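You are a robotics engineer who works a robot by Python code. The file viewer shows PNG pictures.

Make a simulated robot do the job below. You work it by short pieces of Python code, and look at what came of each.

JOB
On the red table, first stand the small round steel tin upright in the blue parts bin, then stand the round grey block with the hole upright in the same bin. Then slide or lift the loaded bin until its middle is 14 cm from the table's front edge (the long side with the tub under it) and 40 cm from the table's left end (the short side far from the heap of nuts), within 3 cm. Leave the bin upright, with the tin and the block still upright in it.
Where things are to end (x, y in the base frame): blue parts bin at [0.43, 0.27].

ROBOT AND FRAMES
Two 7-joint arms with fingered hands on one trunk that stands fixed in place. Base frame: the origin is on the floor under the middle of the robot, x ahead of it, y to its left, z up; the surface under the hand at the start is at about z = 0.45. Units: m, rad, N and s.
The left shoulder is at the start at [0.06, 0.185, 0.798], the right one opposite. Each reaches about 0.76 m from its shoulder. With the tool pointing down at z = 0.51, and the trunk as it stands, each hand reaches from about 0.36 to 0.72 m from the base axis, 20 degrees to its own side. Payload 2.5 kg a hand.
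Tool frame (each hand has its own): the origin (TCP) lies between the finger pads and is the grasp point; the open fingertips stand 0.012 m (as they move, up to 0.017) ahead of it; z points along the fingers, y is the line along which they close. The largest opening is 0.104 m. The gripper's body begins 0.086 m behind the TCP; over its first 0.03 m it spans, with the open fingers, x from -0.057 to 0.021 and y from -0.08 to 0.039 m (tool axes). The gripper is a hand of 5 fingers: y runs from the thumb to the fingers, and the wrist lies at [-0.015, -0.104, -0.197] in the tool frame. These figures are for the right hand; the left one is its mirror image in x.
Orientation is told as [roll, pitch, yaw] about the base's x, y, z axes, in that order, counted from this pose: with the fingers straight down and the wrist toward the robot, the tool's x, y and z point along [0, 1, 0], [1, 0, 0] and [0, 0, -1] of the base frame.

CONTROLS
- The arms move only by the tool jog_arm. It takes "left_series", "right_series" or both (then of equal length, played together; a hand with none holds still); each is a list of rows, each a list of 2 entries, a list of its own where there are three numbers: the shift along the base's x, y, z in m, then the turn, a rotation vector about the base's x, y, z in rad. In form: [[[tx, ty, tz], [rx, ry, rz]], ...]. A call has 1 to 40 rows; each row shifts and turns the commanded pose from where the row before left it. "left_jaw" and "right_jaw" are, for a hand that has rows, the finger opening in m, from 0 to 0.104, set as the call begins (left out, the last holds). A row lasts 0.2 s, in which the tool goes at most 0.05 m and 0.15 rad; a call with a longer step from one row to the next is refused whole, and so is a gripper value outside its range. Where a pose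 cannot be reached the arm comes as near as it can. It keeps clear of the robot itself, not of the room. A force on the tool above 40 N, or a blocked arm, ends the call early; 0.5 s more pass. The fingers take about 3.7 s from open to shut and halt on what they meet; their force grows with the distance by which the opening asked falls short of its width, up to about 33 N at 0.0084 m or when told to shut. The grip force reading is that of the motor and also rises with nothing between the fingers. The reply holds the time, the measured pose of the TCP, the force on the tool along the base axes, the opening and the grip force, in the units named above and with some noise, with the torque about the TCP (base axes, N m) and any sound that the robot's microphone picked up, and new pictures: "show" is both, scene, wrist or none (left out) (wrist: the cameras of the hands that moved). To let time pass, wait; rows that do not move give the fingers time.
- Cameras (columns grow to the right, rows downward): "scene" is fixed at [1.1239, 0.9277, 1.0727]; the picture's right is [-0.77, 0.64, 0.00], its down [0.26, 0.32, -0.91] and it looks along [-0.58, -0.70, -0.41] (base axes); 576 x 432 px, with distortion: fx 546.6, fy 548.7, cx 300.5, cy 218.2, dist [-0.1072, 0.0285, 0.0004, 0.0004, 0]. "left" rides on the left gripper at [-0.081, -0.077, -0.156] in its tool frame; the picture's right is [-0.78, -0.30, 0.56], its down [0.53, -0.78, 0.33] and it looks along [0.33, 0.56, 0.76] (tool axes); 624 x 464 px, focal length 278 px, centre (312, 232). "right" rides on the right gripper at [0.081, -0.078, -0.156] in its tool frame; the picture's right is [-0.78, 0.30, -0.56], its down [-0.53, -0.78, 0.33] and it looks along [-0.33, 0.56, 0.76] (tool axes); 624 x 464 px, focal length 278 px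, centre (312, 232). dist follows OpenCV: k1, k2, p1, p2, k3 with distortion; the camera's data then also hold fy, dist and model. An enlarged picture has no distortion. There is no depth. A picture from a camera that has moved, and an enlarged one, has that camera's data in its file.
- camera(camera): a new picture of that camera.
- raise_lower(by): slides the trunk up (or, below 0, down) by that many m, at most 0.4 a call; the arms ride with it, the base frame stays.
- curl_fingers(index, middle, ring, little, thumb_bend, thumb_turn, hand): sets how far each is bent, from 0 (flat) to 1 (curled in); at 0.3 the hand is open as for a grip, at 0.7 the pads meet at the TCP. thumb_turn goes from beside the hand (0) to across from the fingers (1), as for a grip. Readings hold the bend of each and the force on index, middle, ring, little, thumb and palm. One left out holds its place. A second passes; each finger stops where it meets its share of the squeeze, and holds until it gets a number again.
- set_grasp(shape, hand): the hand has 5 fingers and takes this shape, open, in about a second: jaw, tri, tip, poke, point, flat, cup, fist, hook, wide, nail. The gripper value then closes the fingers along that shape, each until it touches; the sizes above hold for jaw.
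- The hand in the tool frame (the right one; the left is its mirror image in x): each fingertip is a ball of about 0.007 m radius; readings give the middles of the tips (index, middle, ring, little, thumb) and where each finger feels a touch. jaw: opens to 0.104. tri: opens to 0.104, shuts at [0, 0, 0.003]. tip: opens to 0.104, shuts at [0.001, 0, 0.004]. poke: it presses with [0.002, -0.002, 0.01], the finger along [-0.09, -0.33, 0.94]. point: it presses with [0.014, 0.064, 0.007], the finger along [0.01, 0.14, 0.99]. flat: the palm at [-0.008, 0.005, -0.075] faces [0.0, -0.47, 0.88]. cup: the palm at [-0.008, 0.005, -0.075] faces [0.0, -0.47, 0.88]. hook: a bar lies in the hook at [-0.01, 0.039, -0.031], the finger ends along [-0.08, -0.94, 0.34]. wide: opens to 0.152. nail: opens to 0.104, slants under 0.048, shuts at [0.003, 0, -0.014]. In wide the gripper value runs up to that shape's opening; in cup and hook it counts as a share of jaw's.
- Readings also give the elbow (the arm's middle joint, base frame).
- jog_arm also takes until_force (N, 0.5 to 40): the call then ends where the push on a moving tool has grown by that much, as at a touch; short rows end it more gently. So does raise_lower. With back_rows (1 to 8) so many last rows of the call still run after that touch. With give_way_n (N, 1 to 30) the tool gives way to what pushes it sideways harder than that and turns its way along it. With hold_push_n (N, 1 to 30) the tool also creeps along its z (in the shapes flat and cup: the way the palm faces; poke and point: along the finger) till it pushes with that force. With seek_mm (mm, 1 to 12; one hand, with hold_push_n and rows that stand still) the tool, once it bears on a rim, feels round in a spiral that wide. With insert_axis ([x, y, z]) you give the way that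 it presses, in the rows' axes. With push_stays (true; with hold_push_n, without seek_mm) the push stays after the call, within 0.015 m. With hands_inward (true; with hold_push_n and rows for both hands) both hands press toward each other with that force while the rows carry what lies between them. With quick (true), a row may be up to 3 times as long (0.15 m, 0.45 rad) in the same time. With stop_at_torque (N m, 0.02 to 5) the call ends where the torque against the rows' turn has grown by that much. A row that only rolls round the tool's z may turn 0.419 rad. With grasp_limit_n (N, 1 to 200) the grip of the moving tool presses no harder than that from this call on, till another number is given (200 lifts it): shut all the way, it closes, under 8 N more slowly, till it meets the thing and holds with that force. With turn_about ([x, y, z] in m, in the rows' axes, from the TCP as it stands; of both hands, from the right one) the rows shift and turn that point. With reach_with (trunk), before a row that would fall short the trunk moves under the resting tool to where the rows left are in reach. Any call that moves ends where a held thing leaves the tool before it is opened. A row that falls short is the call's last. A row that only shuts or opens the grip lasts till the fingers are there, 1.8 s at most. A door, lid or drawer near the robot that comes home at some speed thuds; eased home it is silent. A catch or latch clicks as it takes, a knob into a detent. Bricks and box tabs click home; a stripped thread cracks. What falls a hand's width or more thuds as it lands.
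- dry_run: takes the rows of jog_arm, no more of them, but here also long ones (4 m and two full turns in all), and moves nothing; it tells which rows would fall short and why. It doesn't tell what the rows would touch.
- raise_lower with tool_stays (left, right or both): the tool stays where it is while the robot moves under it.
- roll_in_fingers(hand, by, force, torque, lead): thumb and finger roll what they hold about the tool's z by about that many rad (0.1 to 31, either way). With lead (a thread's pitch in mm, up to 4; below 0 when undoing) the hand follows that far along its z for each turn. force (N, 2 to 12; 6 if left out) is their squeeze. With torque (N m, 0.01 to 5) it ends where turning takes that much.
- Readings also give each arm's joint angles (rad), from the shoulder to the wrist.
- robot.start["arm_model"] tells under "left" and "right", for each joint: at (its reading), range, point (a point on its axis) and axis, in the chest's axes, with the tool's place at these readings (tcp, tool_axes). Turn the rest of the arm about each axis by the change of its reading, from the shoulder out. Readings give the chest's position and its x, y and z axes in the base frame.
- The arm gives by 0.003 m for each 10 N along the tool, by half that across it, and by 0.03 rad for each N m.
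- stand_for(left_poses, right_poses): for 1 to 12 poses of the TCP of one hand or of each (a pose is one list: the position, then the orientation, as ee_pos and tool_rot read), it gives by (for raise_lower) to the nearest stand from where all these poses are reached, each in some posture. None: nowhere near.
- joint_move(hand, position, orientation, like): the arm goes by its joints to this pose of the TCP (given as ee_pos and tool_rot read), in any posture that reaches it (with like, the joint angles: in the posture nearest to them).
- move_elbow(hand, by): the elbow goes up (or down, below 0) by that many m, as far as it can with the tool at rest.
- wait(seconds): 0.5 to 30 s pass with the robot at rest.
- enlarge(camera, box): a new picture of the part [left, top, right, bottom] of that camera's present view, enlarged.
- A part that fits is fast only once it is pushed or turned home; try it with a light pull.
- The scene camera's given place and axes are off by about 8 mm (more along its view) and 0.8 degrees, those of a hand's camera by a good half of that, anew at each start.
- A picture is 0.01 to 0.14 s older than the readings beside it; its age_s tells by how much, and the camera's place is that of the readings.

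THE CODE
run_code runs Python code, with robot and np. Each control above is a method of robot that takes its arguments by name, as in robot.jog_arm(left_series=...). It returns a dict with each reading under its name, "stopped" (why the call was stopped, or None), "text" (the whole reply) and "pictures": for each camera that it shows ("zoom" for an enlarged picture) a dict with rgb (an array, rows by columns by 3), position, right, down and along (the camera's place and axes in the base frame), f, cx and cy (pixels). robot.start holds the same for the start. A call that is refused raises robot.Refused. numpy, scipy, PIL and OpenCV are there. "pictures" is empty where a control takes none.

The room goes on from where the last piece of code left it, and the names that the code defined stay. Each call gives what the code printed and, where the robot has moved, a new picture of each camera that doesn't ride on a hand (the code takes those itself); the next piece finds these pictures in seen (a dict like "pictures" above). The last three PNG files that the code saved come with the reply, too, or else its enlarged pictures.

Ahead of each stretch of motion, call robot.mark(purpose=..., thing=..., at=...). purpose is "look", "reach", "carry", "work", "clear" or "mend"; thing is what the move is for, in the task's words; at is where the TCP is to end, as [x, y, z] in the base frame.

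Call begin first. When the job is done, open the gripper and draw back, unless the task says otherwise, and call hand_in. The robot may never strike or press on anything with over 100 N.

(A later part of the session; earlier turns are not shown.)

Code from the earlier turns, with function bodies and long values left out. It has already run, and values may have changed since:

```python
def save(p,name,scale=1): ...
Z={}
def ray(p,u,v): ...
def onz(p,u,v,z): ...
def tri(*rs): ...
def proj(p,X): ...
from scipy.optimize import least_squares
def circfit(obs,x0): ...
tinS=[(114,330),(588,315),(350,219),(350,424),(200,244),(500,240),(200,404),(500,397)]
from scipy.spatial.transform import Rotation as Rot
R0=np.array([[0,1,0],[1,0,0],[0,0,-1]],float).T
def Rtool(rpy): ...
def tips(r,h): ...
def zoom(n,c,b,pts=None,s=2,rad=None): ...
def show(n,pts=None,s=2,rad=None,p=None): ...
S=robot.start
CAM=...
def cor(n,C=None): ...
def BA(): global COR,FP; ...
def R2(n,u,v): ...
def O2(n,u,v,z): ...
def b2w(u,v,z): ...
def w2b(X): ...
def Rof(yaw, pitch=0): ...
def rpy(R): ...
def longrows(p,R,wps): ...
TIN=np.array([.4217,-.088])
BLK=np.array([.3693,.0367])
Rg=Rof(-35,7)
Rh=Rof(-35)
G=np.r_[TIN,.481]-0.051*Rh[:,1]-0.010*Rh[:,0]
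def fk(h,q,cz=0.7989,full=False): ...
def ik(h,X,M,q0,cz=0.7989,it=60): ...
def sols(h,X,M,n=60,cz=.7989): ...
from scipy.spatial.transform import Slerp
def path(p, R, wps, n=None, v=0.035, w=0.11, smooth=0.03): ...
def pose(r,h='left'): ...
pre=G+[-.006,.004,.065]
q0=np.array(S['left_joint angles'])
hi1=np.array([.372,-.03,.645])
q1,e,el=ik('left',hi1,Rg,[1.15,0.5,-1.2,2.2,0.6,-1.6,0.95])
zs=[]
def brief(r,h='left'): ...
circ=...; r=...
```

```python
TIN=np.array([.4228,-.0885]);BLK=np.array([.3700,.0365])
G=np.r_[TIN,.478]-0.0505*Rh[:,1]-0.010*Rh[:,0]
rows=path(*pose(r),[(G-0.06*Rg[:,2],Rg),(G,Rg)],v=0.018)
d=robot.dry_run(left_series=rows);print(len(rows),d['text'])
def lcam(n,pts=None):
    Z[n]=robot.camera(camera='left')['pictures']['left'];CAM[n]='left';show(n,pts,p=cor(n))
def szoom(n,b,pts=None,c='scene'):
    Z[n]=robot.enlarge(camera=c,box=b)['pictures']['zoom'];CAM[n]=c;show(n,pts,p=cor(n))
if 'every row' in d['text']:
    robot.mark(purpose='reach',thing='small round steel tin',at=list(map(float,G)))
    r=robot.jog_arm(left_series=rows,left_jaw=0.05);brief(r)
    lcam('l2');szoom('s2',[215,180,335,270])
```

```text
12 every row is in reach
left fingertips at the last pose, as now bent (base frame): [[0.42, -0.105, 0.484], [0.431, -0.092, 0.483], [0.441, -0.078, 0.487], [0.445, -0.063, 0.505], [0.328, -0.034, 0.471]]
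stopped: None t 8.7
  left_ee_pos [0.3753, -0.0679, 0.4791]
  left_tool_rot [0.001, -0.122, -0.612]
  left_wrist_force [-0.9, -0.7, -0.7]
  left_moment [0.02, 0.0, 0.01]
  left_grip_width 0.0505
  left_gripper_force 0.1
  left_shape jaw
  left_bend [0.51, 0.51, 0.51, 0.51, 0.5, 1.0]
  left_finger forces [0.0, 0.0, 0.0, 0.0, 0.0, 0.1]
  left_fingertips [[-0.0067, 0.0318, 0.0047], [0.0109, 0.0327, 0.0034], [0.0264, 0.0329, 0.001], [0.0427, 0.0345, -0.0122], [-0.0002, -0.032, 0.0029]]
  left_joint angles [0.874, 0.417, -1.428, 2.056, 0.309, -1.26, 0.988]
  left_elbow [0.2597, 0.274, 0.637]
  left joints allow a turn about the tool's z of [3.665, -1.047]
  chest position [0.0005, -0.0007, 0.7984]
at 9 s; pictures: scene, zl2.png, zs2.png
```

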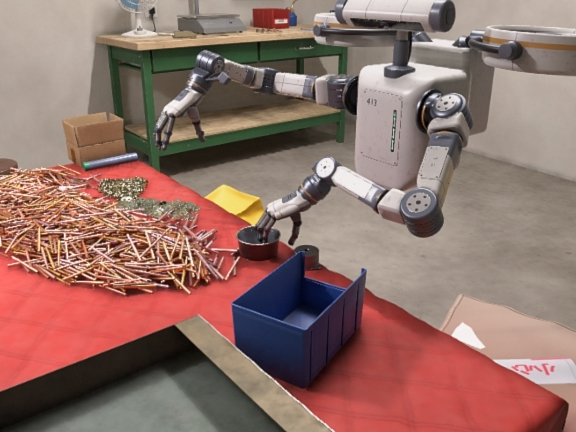

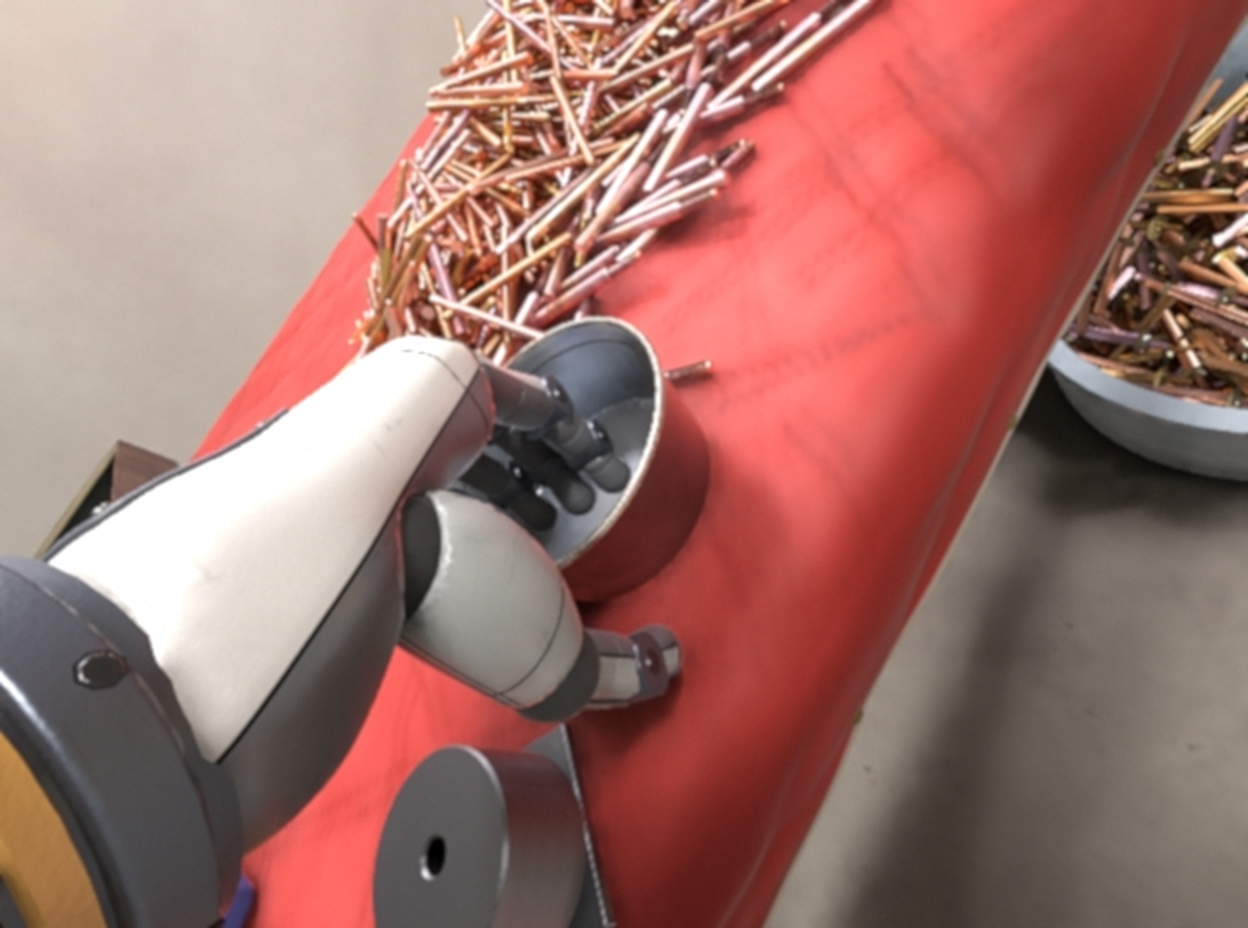

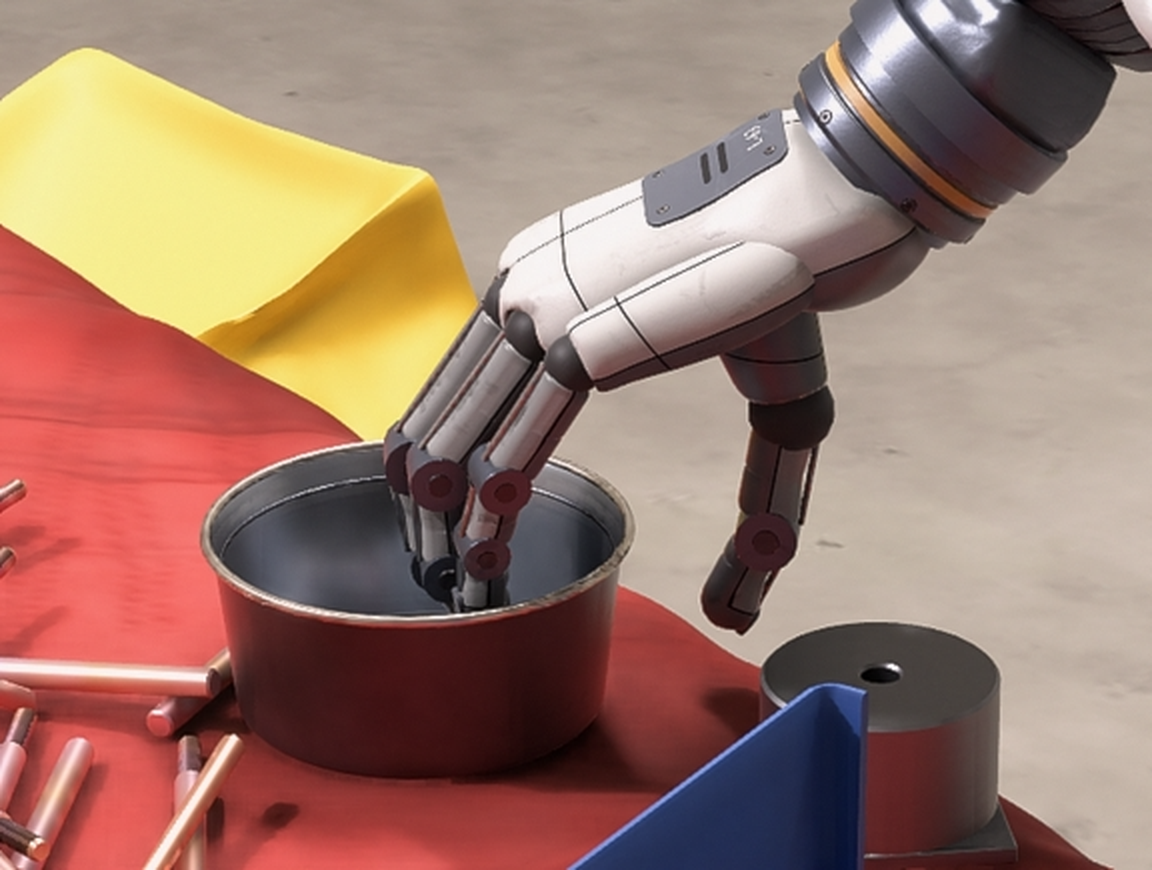

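```python
ZR=[[0,0,0],[0,0,0]]
r=robot.jog_arm(left_series=[ZR],left_jaw=0.0,grasp_limit_n=20);brief(r)
lcam('l3');szoom('s3',[215,180,335,270])
```

```text
stopped: None t 11.4
  left_ee_pos [0.3755, -0.0678, 0.4793]
  left_tool_rot [0.003, -0.122, -0.612]
  left_wrist_force [-0.6, 0.8, 0.3]
  left_mean force [0.12, -0.18, 0.04]
  left_moment [0.01, -0.02, 0.02]
  left_grip_width 0.0
  left_gripper_force 19.7
  left_shape jaw
  left_bend [0.69, 0.72, 0.72, 0.71, 0.67, 1.0]
  left_finger forces [16.6, 0.8, 2.4, 1.2, 19.2, 0.0]
  left_fingertips [[-0.0076, 0.0044, 0.0045], [0.0108, 0.0001, 0.0008], [0.0266, 0.0001, 0.0004], [0.042, 0.007, -0.0131], [-0.0036, -0.0099, 0.0024]]
  left_touch [[-0.0092, 0.0009, 0.0051], [0.0113, -0.0054, 0.0011], [0.0269, -0.0048, -0.0002], [0.0439, 0.0021, -0.0118], [-0.0017, -0.0044, 0.0019]]
  left_joint angles [0.874, 0.417, -1.428, 2.058, 0.307, -1.26, 0.99]
  left_elbow [0.2597, 0.274, 0.637]
  left joints allow a turn about the tool's z of [3.665, -1.047]
  chest position [0.0005, -0.0007, 0.7984]
at 11 s; pictures: scene, zl3.png, zs3.png
```

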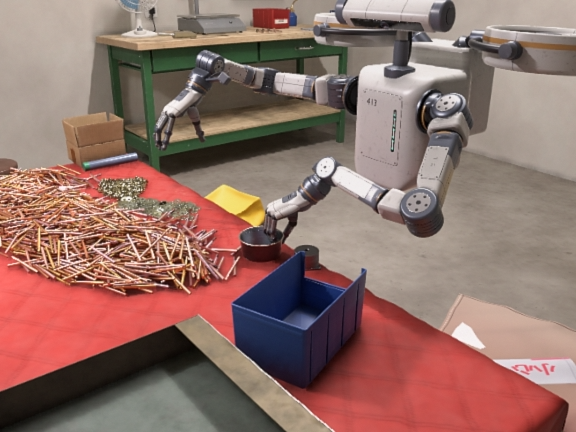

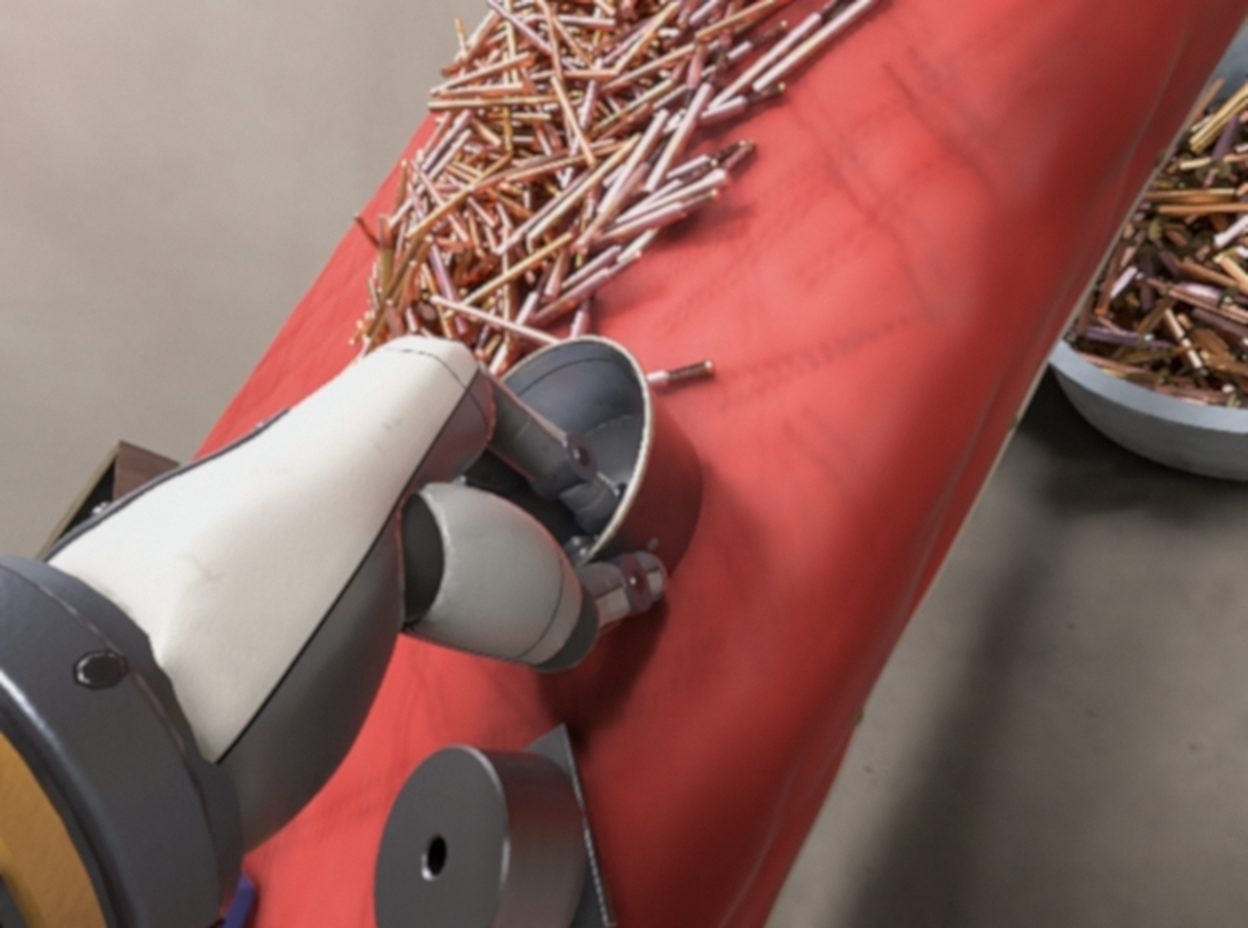

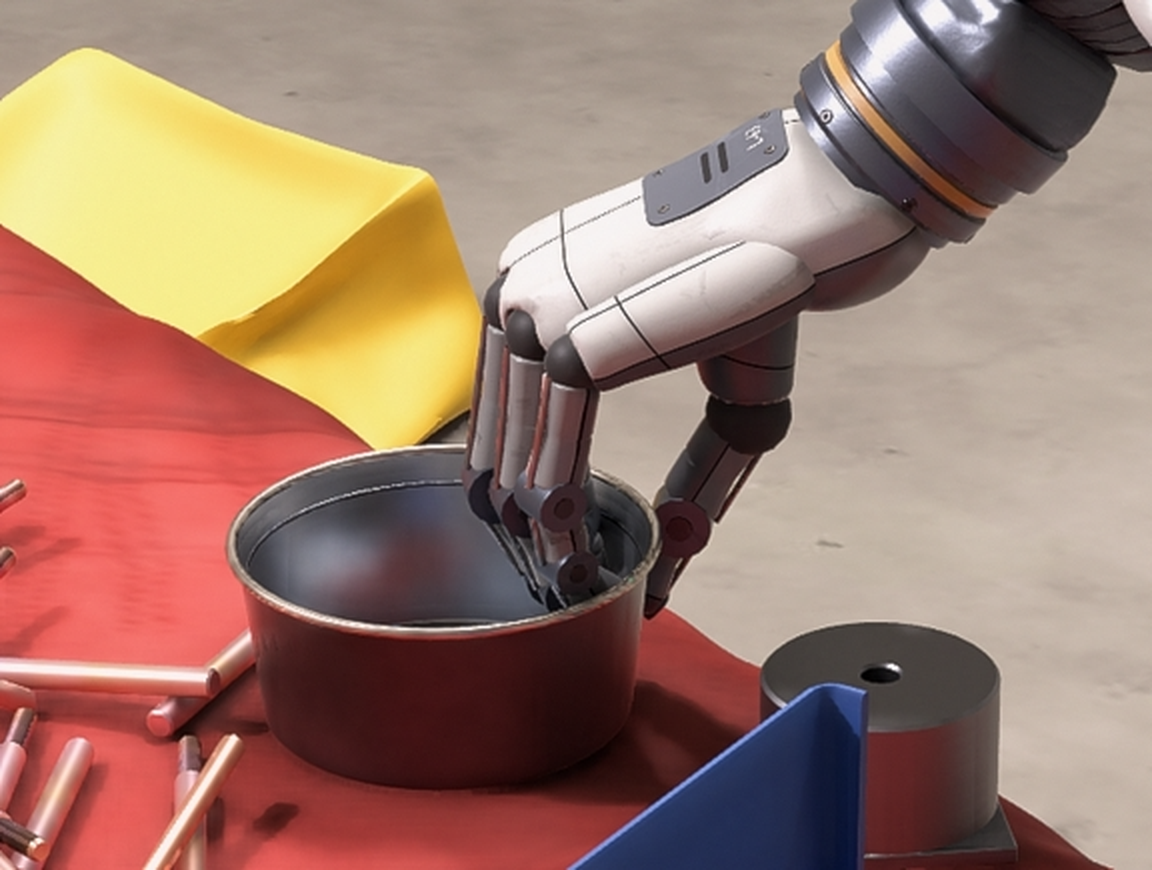

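```python
rgrip=r
robot.mark(purpose='carry',thing='small round steel tin',at=list(map(float,b2w(.003,-.016,.481))))
p,R=pose(r)
r=robot.jog_arm(left_series=path(p,R,[(p+[0,0.004,.07],Rg)],v=0.016));brief(r)
lcam('l4');szoom('s4',[210,160,330,250])
```

```text
stopped: None t 13.1
  left_ee_pos [0.3769, -0.062, 0.5491]
  left_tool_rot [0.001, -0.12, -0.612]
  left_wrist_force [0.2, 0.1, -0.6]
  left_moment [-0.01, 0.05, 0.01]
  left_grip_width 0.0
  left_gripper_force 19.7
  left_shape jaw
  left_bend [0.7, 0.72, 0.71, 0.71, 0.67, 1.0]
  left_finger forces [17.0, 1.1, 2.8, 1.5, 22.0, 0.0]
  left_fingertips [[-0.0082, 0.0032, 0.0042], [0.0108, 0.0001, 0.0008], [0.027, 0.0009, 0.0012], [0.0418, 0.0079, -0.0121], [-0.0032, -0.0093, 0.0026]]
  left_touch [[-0.0097, -0.0004, 0.0035], [0.0114, -0.0056, 0.0008], [0.0288, -0.0039, 0.0004], [0.042, 0.0045, -0.011], [-0.0019, -0.0062, 0.0023]]
  left_joint angles [1.004, 0.412, -1.318, 2.176, 0.496, -1.426, 0.974]
  left_elbow [0.2812, 0.2758, 0.662]
  left joints allow a turn about the tool's z of [3.84, -0.698]
  chest position [0.0005, -0.0004, 0.7987]
at 13 s; pictures: scene, zl4.png, zs4.png
```

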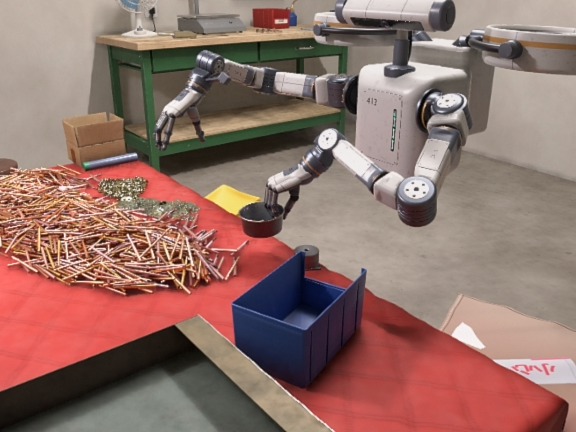

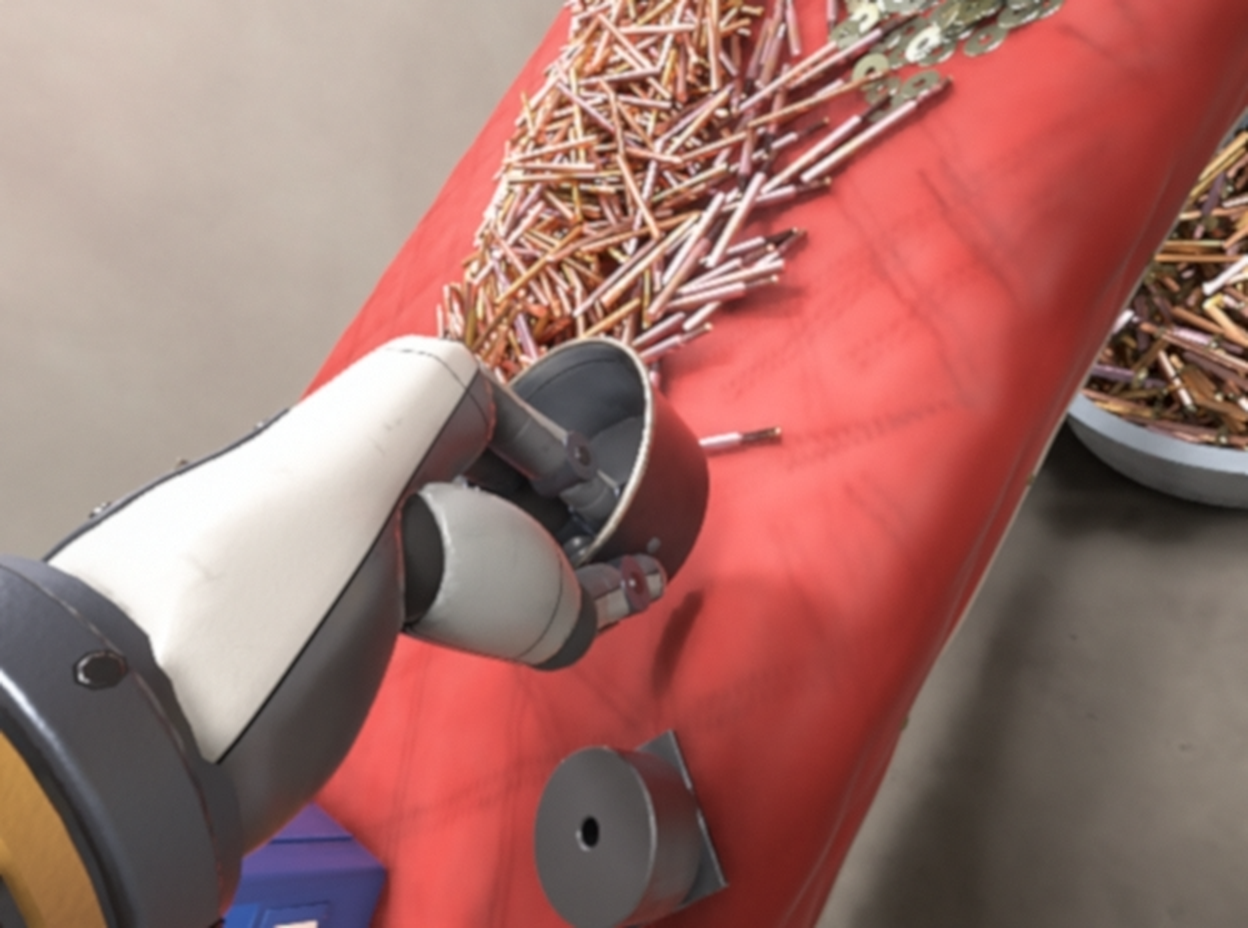

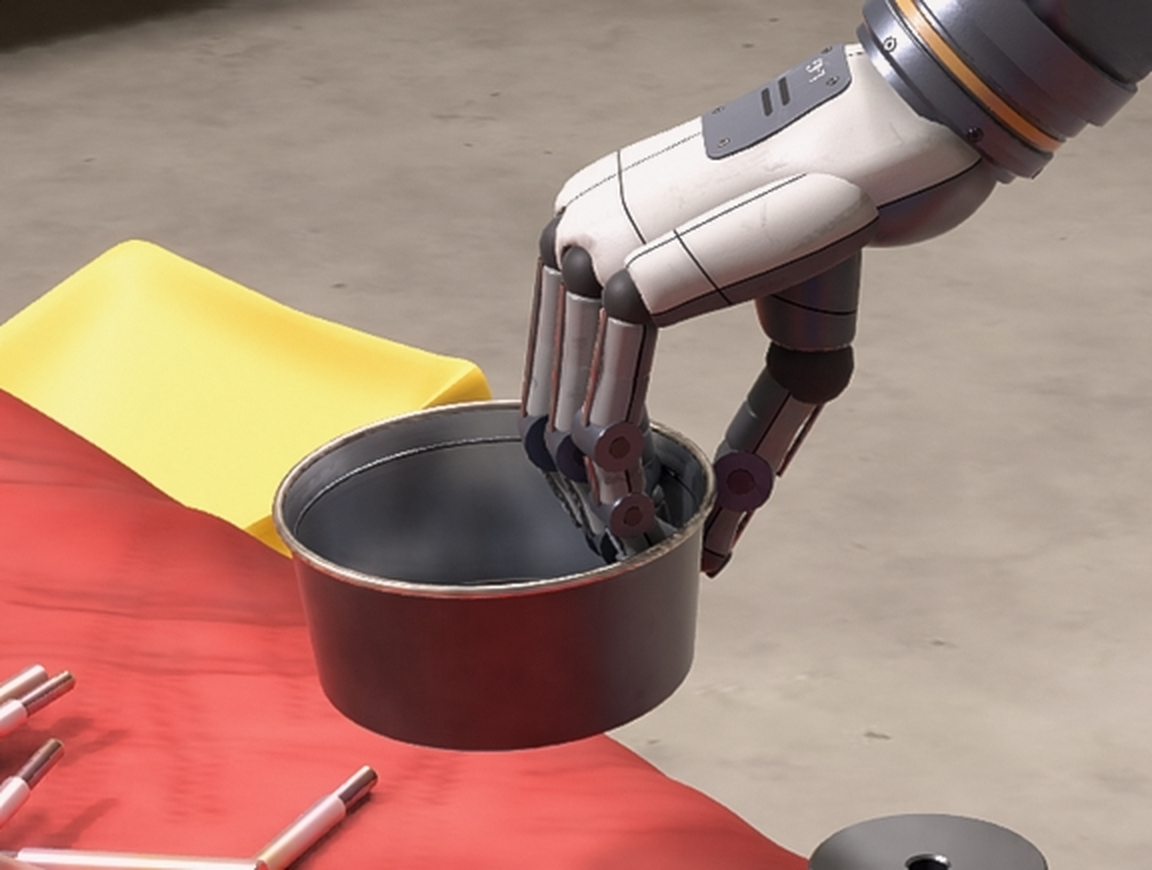

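```python
def rimfit(obs,c0,rad):
    def res(x):
        n_=np.array([x[3],x[4],1]);o=[]
        for n,pts in obs:
            for u,v in pts:
                p,d=R2(n,u,v);q=p+d*((x[:3]-p)@n_)/(d@n_);o.append(np.linalg.norm(q-x[:3])-rad)
        return o
    s=least_squares(res,np.r_[c0,0,0]);return s.x,s.fun
x,f=rimfit([('s4',[(272,515),(500,400),(470,598),(340,436),(340,580),(620,574),(716,490),(690,442),(410,412)]),('l4',[(600,337),(640,355),(656,405),(642,480),(612,535),(540,360),(515,380)])],[.42,-.075,.568],.0562)
np.set_printoptions(precision=4)
print(x,f)
p,R=pose(r);ct=R.T@(x[:3]-p);nt=R.T@np.r_[x[3:],1];print('rim centre in tool',ct,nt)
Rp=Rof(20,9);print('normal at place',Rp@nt)
over=b2w(.045,0,.648)-Rp@ct;print(over,w2b(over))
rows=path(p,R,[([.40,-.02,.632],Rof(-28,8)),([.50,.14,.64],Rof(0,9)),(over,Rp)],v=0.03,smooth=.05)
d=robot.dry_run(left_series=rows);print(len(rows),d['text'])
if 'every row' in d['text'] and np.abs(f).max()<.003:
    r=robot.jog_arm(left_series=rows);brief(r)
    box=np.array([b2w(u,v,.574) for u in np.linspace(-.1175,.1175,9) for v in (-.075,.075)])
    p,R=pose(r);cc=p+R@ct
    lcam('l5',np.r_[box,circ(cc,.0562,cc[2])]);szoom('s5',[205,190,385,340],np.r_[box,circ(cc,.0562,cc[2])])
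```

```text
[ 0.4221 -0.0745  0.5653  0.048   0.034 ] [-0.0019  0.0001  0.0007 -0.0028  0.0011  0.0005  0.0012  0.0021 -0.0016  0.0024  0.0021  0.001  -0.0002 -0.0014  0.0017  0.0022]
rim centre in tool [ 0.0157  0.0458 -0.0108] [ 0.0564  0.1393 -0.9904]
normal at place [-0.0356  0.0471  1.    ]
[0.581  0.2542 0.6302] [ 0.0015 -0.0158  0.6302]
18 every row is in reach
left fingertips at the last pose, as now bent (base frame): [[0.587, 0.247, 0.627], [0.576, 0.263, 0.63], [0.572, 0.278, 0.63], [0.572, 0.293, 0.644], [0.572, 0.247, 0.626]]
stopped: None t 17.2
  left_ee_pos [0.5812, 0.2531, 0.6291]
  left_tool_rot [-0.002, -0.156, 0.354]
  left_wrist_force [-0.2, -0.6, -0.1]
  left_moment [-0.03, -0.01, -0.05]
  left_grip_width 0.0006
  left_gripper_force 11.5
  left_shape jaw
  left_bend [0.72, 0.71, 0.71, 0.71, 0.67, 1.0]
  left_finger forces [0.0, 0.0, 0.1, 0.0, 0.0, 0.0]
  left_fingertips [[-0.009, -0.0019, 0.0019], [0.0105, 0.0035, 0.003], [0.0279, 0.0031, -0.0007], [0.042, 0.0059, -0.0126], [0.0012, -0.0013, -0.0012]]
  left_joint angles [1.169, 0.801, -0.96, 1.637, 0.62, -1.456, 0.986]
  left_elbow [0.2506, 0.3647, 0.7265]
  left joints allow a turn about the tool's z of [1.745, -1.571]
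  chest position [-0.0003, -0.0005, 0.7978]
at 18 s; pictures: scene, zl5.png, zs5.png
```

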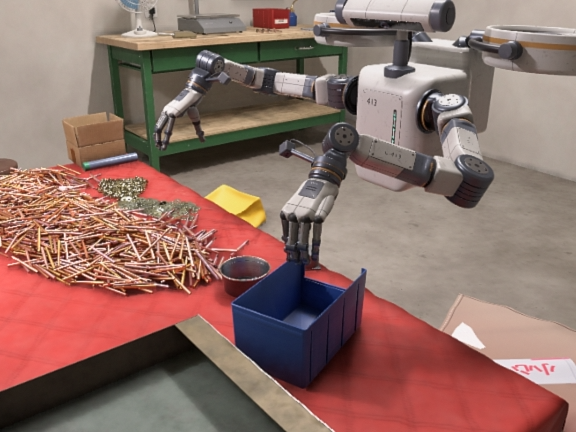

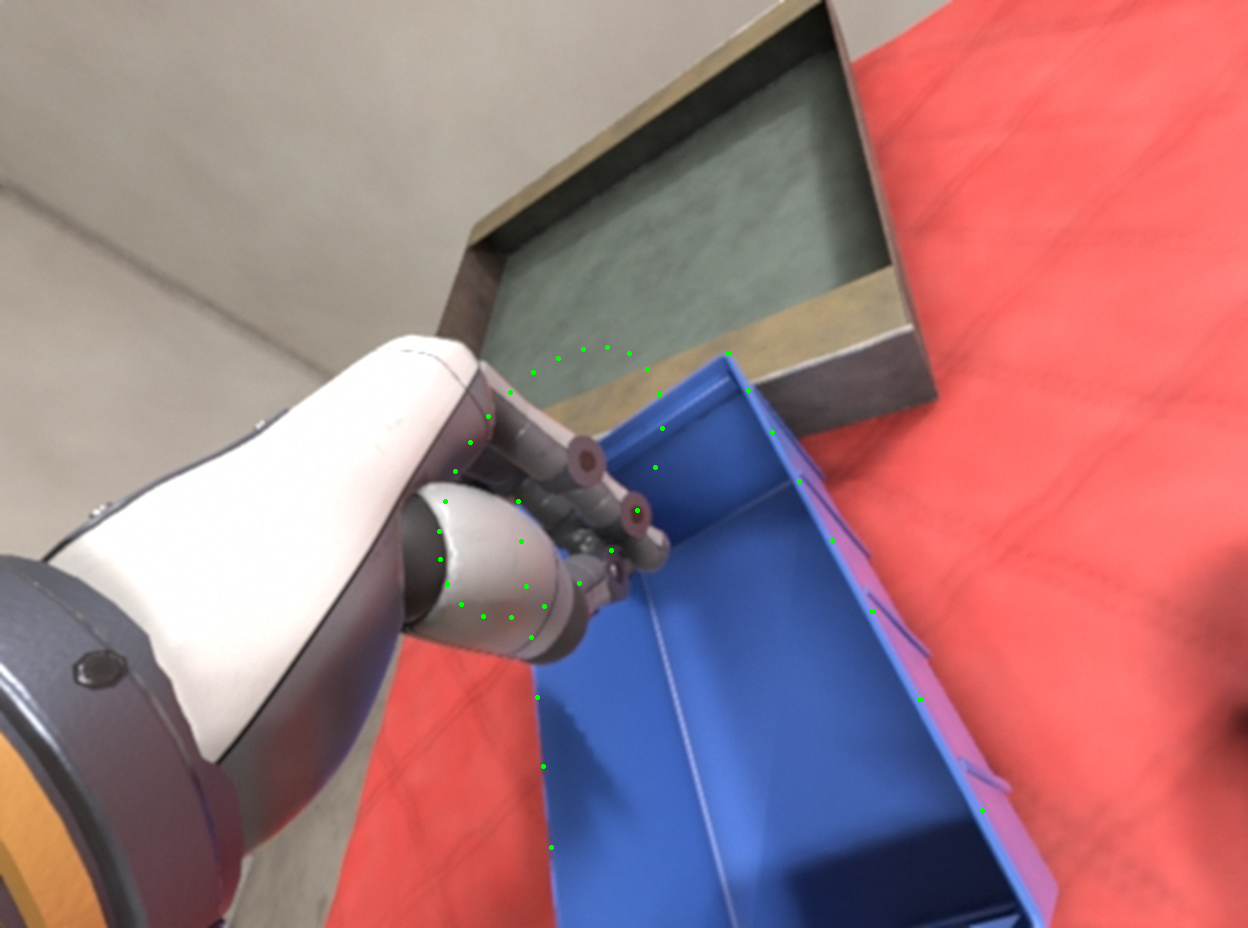

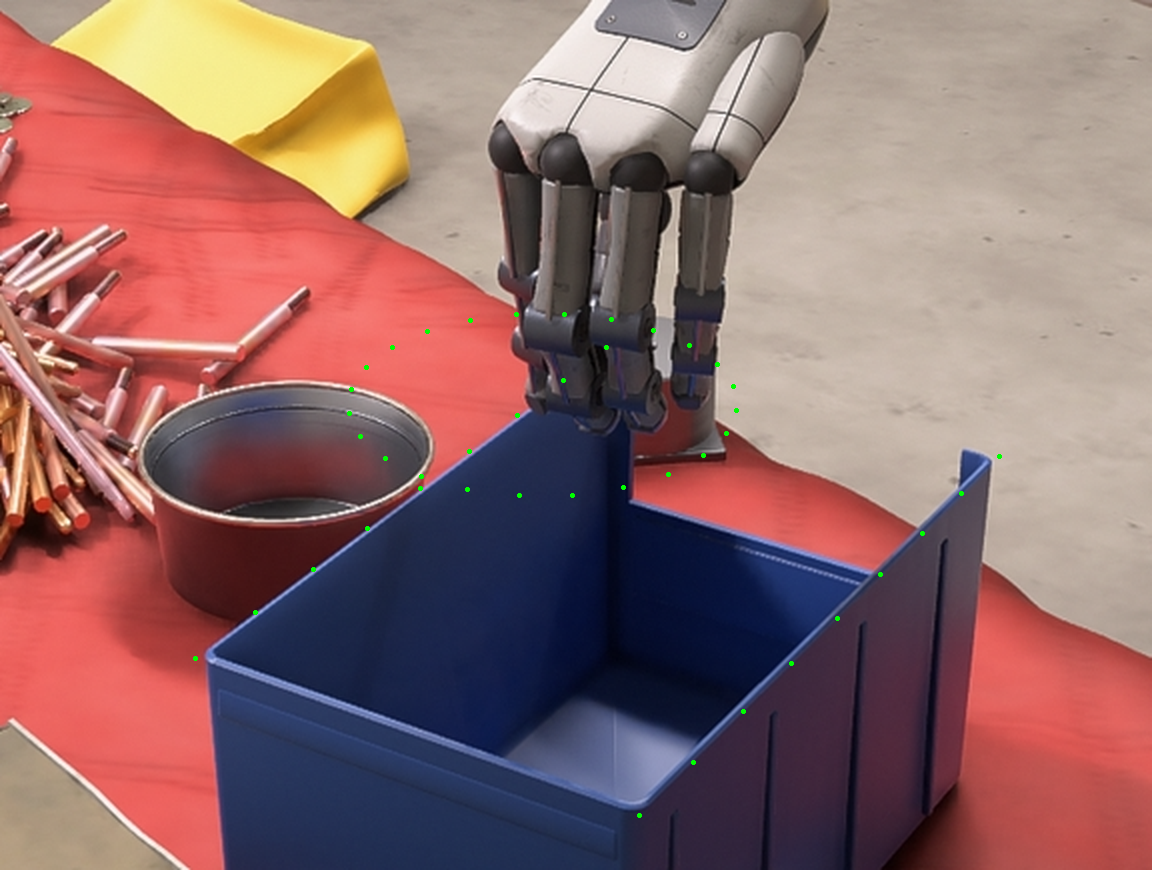

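```python
print(r['text'])
szoom('s6',[195,230,305,312])
szoom('s7',[150,235,260,330])
Z['r1']=robot.camera(camera='right')['pictures']['right'];CAM['r1']='right';show('r1')
```

```text
time_s: 17.2
left_ee_pos: [0.5812, 0.2531, 0.6291]
left_tool_rot: [-0.002, -0.156, 0.354]
left_wrist_force: [-0.2, -0.6, -0.1]
left_moment: [-0.03, -0.01, -0.05]
left_grip_width: 0.0006
left_gripper_force: 11.5
left_shape: jaw
left_bend: [0.72, 0.71, 0.71, 0.71, 0.67, 1.0]
left_finger forces: [0.0, 0.0, 0.1, 0.0, 0.0, 0.0]
left_fingertips: [[-0.009, -0.0019, 0.0019], [0.0105, 0.0035, 0.003], [0.0279, 0.0031, -0.0007], [0.042, 0.0059, -0.0126], [0.0012, -0.0013, -0.0012]]
left_joint angles: [1.169, 0.801, -0.96, 1.637, 0.62, -1.456, 0.986]
left_elbow: [0.2506, 0.3647, 0.7265]
right_ee_pos: [0.4714, -0.3611, 0.6821]
right_tool_rot: [0.001, 0.0, 0.0]
right_wrist_force: [0.5, 0.1, 0.0]
right_moment: [-0.01, 0.0, -0.01]
right_grip_width: 0.1038
right_gripper_force: 0.0
right_shape: jaw
right_bend: [0.3, 0.3, 0.3, 0.3, 0.3, 0.97]
right_finger forces: [0.0, 0.0, 0.1, 0.0, 0.0, 0.0]
right_fingertips: [[0.0064, 0.0578, 0.003], [-0.0109, 0.0585, 0.0034], [-0.0281, 0.0593, 0.0004], [-0.0432, 0.0571, -0.0191], [-0.0002, -0.0594, 0.0017]]
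right_joint angles: [1.449, 1.381, -1.133, 1.751, -1.766, 1.283, -2.773]
right_elbow: [0.13, -0.4494, 0.7989]
left joints allow a turn about the tool's z of: [1.745, -1.571]
trunk travel left (down, up): [-0.193, 0.747]
chest position: [-0.0003, -0.0005, 0.7978]
chest axes: [[1.0, 0.0, 0.0], [0.0, 1.0, 0.0001], [0.0, -0.0001, 1.0]]
heard: thud
at 21 s; pictures: zs6.png, zs7.png, zr1.png
```

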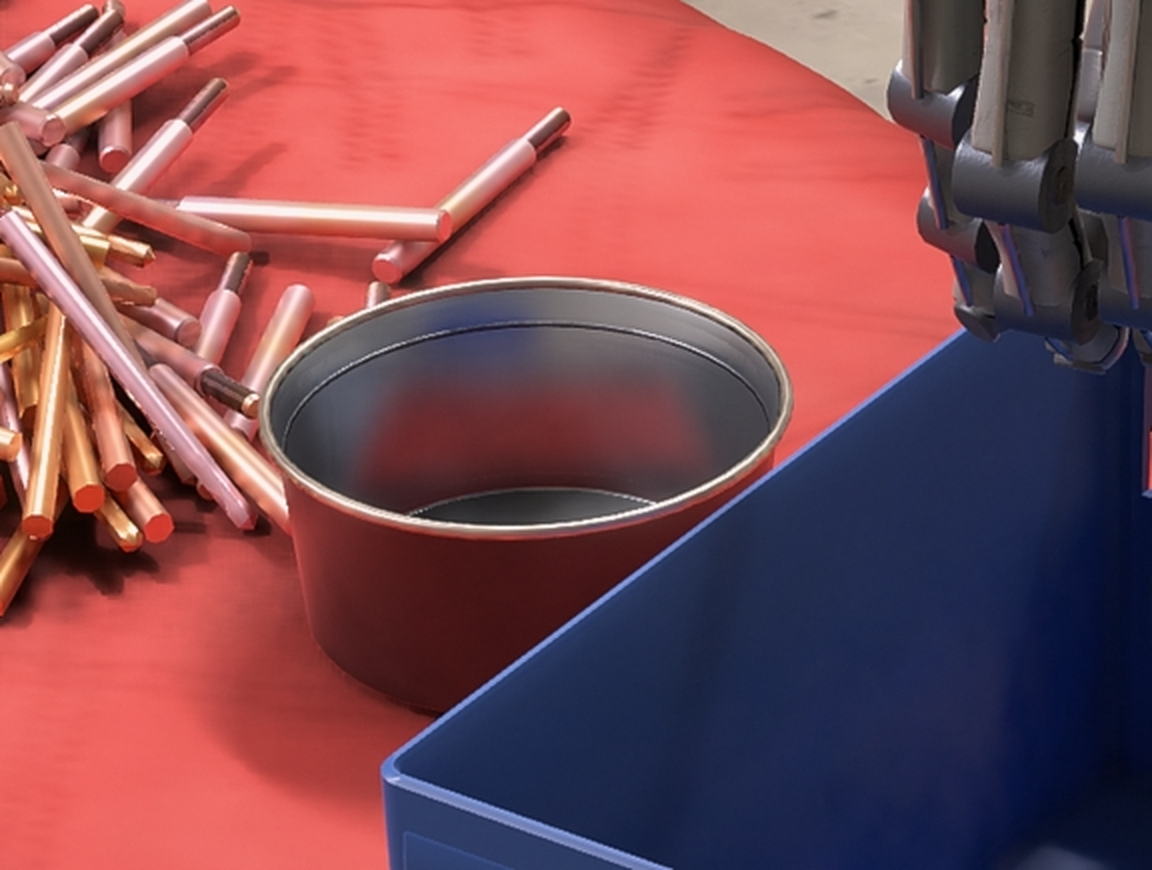

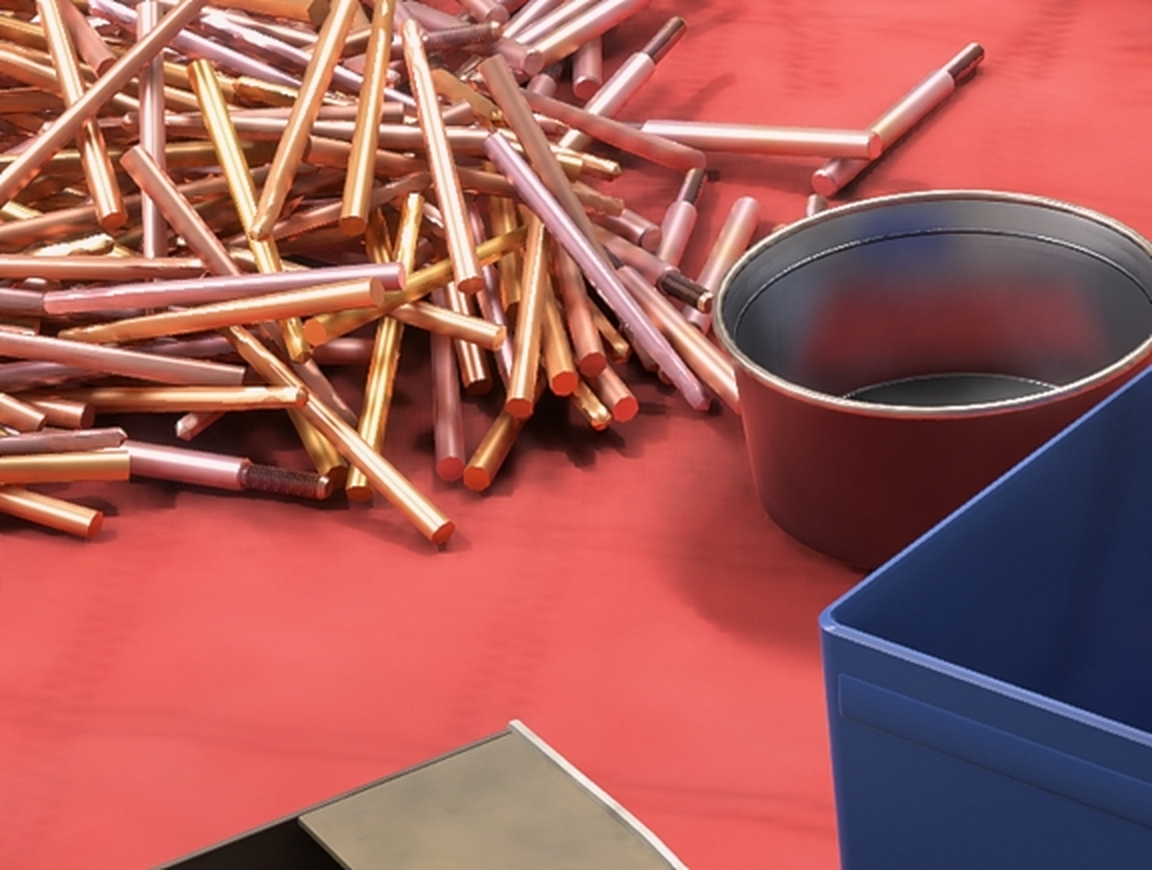

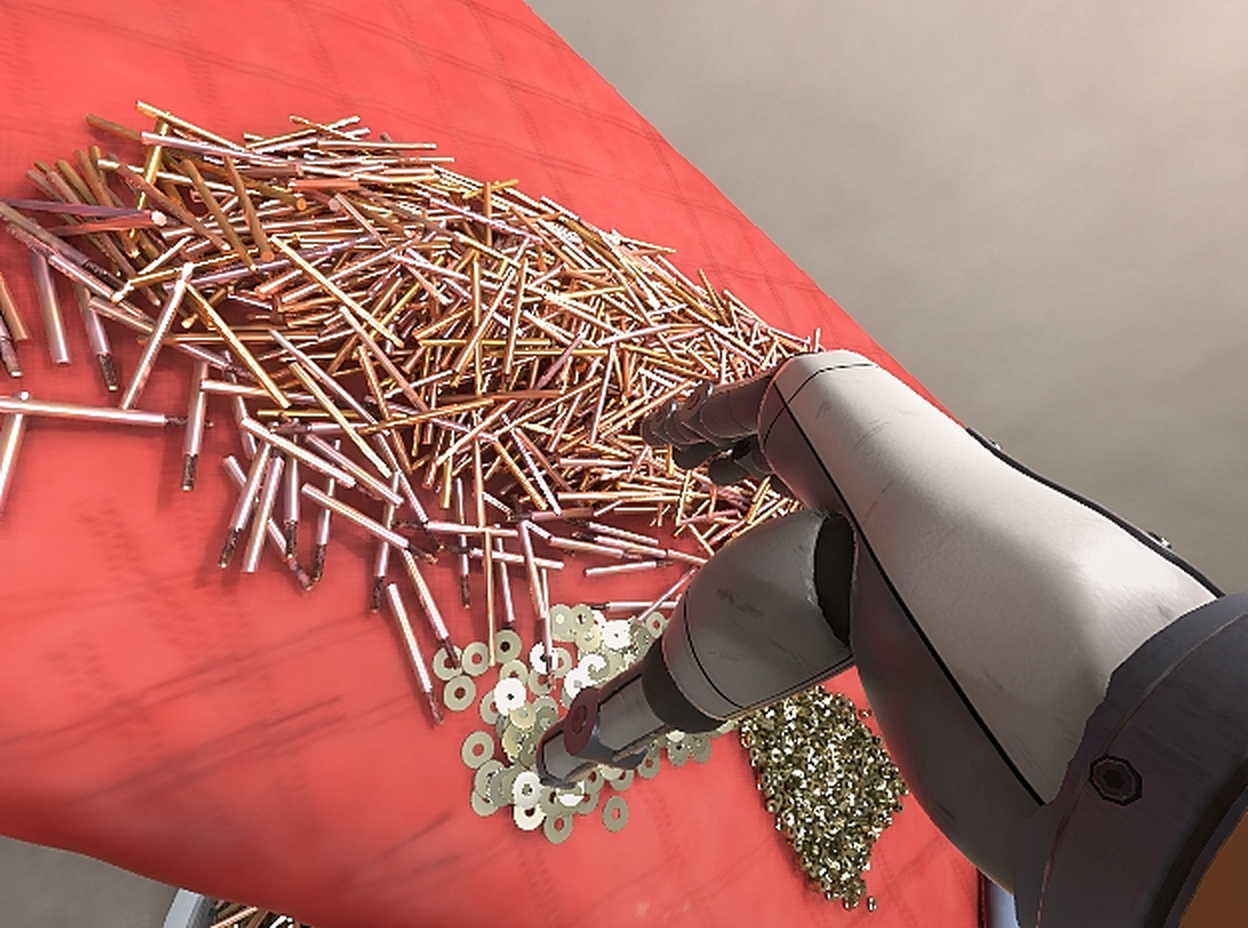

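```python
s6=[(258,420),(795,402),(530,276),(510,538),(340,316),(720,309),(320,499),(700,503)]
def cfz(obs,z,c0,rad=None):
    def res(x):return [np.hypot(*(O2(n,u,v,z)[:2]-x[:2]))-(rad or x[2]) for n,pts in obs for u,v in pts]
    s=least_squares(res,np.r_[c0,.05]);return s.x,s.fun
print(cfz([('s6',s6)],.4977,[.55,.05]));print(cfz([('tin',tinS)],.4977,[.42,-.09]))
p0,Rr0=pose(S,'right')
for nm,a_,b_ in [('thumbIP',(868,545),(600,755)),('thumbMCP',(793,400),(815,690)),('idxDIP',(408,702),(778,108)),('idxPIP',(446,572),(848,85))]:
    X,e=tri(R2('rh',*a_),R2('rrods',*b_));print(nm,Rr0.T@(X-p0),e[0])
for nm,uv,xx in [('midPIP',(300,540),-.003),('midDIP',(305,692),-.004),('midMCP',(402,290),-.01),('idxMCP',(485,330),.012)]:
    o,d=R2('rh',*uv);o=Rr0.T@(o-p0);d=Rr0.T@d;print(nm,o+d*(xx-o[0])/d[0])
```

```text
(array([0.5427, 0.0328, 0.0569]), array([-0.0008, -0.0006,  0.0001,  0.0001,  0.0009, -0.0003, -0.0002,  0.0008]))
(array([ 0.4215, -0.0877,  0.0564]), array([-0.0008, -0.0001,  0.0003,  0.0005,  0.0006, -0.0005, -0.    ,  0.    ]))
thumbIP [ 0.0106 -0.0531 -0.0195] 0.000558374592001358
thumbMCP [ 0.0031 -0.0426 -0.0488] 0.0002694889149181644
idxDIP [ 0.015   0.0534 -0.0136] 0.0011930693338745456
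idxPIP [ 0.0162  0.0443 -0.0372] 0.0009054430691539514
midPIP [-0.003   0.0628 -0.0414]
midDIP [-0.004   0.0634 -0.0114]
midMCP [-0.01    0.0343 -0.0822]
idxMCP [ 0.012   0.0301 -0.0791]
at 21 s; pictures: none, as the robot has not moved
```

```python
TIN=np.array([.5435,.0322])
Rg=Rof(5,10);Rh=Rof(5)
G=np.r_[TIN,.478]-0.003*Rh[:,1]-0.006*Rh[:,0]
def brief(r,h='left'):
    print('stopped:',r['stopped'],'t',r['time_s'],'heard',r.get('heard'))
    for k in r:
        if k.startswith(h) or k=='chest position':print(' ',k,r[k])
def go(wps,v=0.03,w=0.11,smooth=0.04,n=None,**kw):
    global r
    rows=path(*pose(r),wps,n=n,v=v,w=w,smooth=smooth)
    d=robot.dry_run(left_series=rows)
    if 'every row' not in d['text']: raise Exception(d['text'])
    r=robot.jog_arm(left_series=rows,**kw);print(len(rows),'rows');brief(r)
robot.mark(purpose='mend',thing='small round steel tin',at=list(map(float,G)))
r=robot.set_grasp(shape='wide',hand='left');brief(r)
go([([.548,.07,.63],Rof(8,10)),(G+[0,0,.06],Rg)],left_jaw=0.135,grasp_limit_n=10)
lcam('l8',circ(TIN,.0562,.4977));szoom('s8',[185,200,315,300],circ(TIN,.0562,.4977))
print(tips(r,'left'))
```

```text
stopped: None t 22.0 heard None
  left_ee_pos [0.5812, 0.2535, 0.6288]
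  left_tool_rot [-0.002, -0.156, 0.354]
  left_wrist_force [0.2, -0.3, 0.2]
  left_moment [-0.01, -0.02, -0.01]
  left_grip_width 0.1478
  left_gripper_force 0.1
  left_shape wide
  left_bend [0.17, 0.18, 0.15, 0.09, 0.0, 1.0]
  left_finger forces [0.0, 0.0, 0.0, 0.0, 0.0, 0.1]
  left_fingertips [[-0.0082, 0.0794, -0.0116], [0.0112, 0.0802, -0.011], [0.0284, 0.0813, -0.0139], [0.0474, 0.0711, -0.0299], [0.0023, -0.0814, -0.013]]
  left_joint angles [1.169, 0.803, -0.96, 1.637, 0.62, -1.454, 0.986]
  left_elbow [0.2506, 0.3647, 0.7265]
  chest position [-0.0003, -0.0005, 0.7978]
13 rows
stopped: None t 25.1 heard None
  left_ee_pos [0.5398, 0.0261, 0.5393]
  left_tool_rot [-0.002, -0.177, 0.088]
  left_wrist_force [0.6, -1.0, 0.6]
  left_moment [-0.01, 0.0, 0.0]
  left_grip_width 0.1333
  left_gripper_force 0.0
  left_shape wide
  left_bend [0.21, 0.21, 0.19, 0.11, 0.0, 1.0]
  left_finger forces [0.0, 0.0, 0.0, 0.0, 0.0, 0.0]
  left_fingertips [[-0.0059, 0.0735, -0.0068], [0.0109, 0.0746, -0.0069], [0.0269, 0.0748, -0.0097], [0.0442, 0.071, -0.0308], [0.0002, -0.0739, -0.0069]]
  left_joint angles [1.056, 0.354, -1.222, 1.67, 0.319, -1.484, 1.236]
  left_elbow [0.2908, 0.2617, 0.6763]
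  left joints allow a turn about the tool's z of [2.269, -1.571]
  chest position [-0.0005, -0.0005, 0.799]
[[0.6112 0.0265 0.5589]
 [0.6108 0.0433 0.5592]
 [0.6091 0.0592 0.562 ]
 [0.6001 0.0759 0.582 ]
 [0.4661 0.0198 0.5331]]
at 26 s; pictures: scene, zl8.png, zs8.png
```

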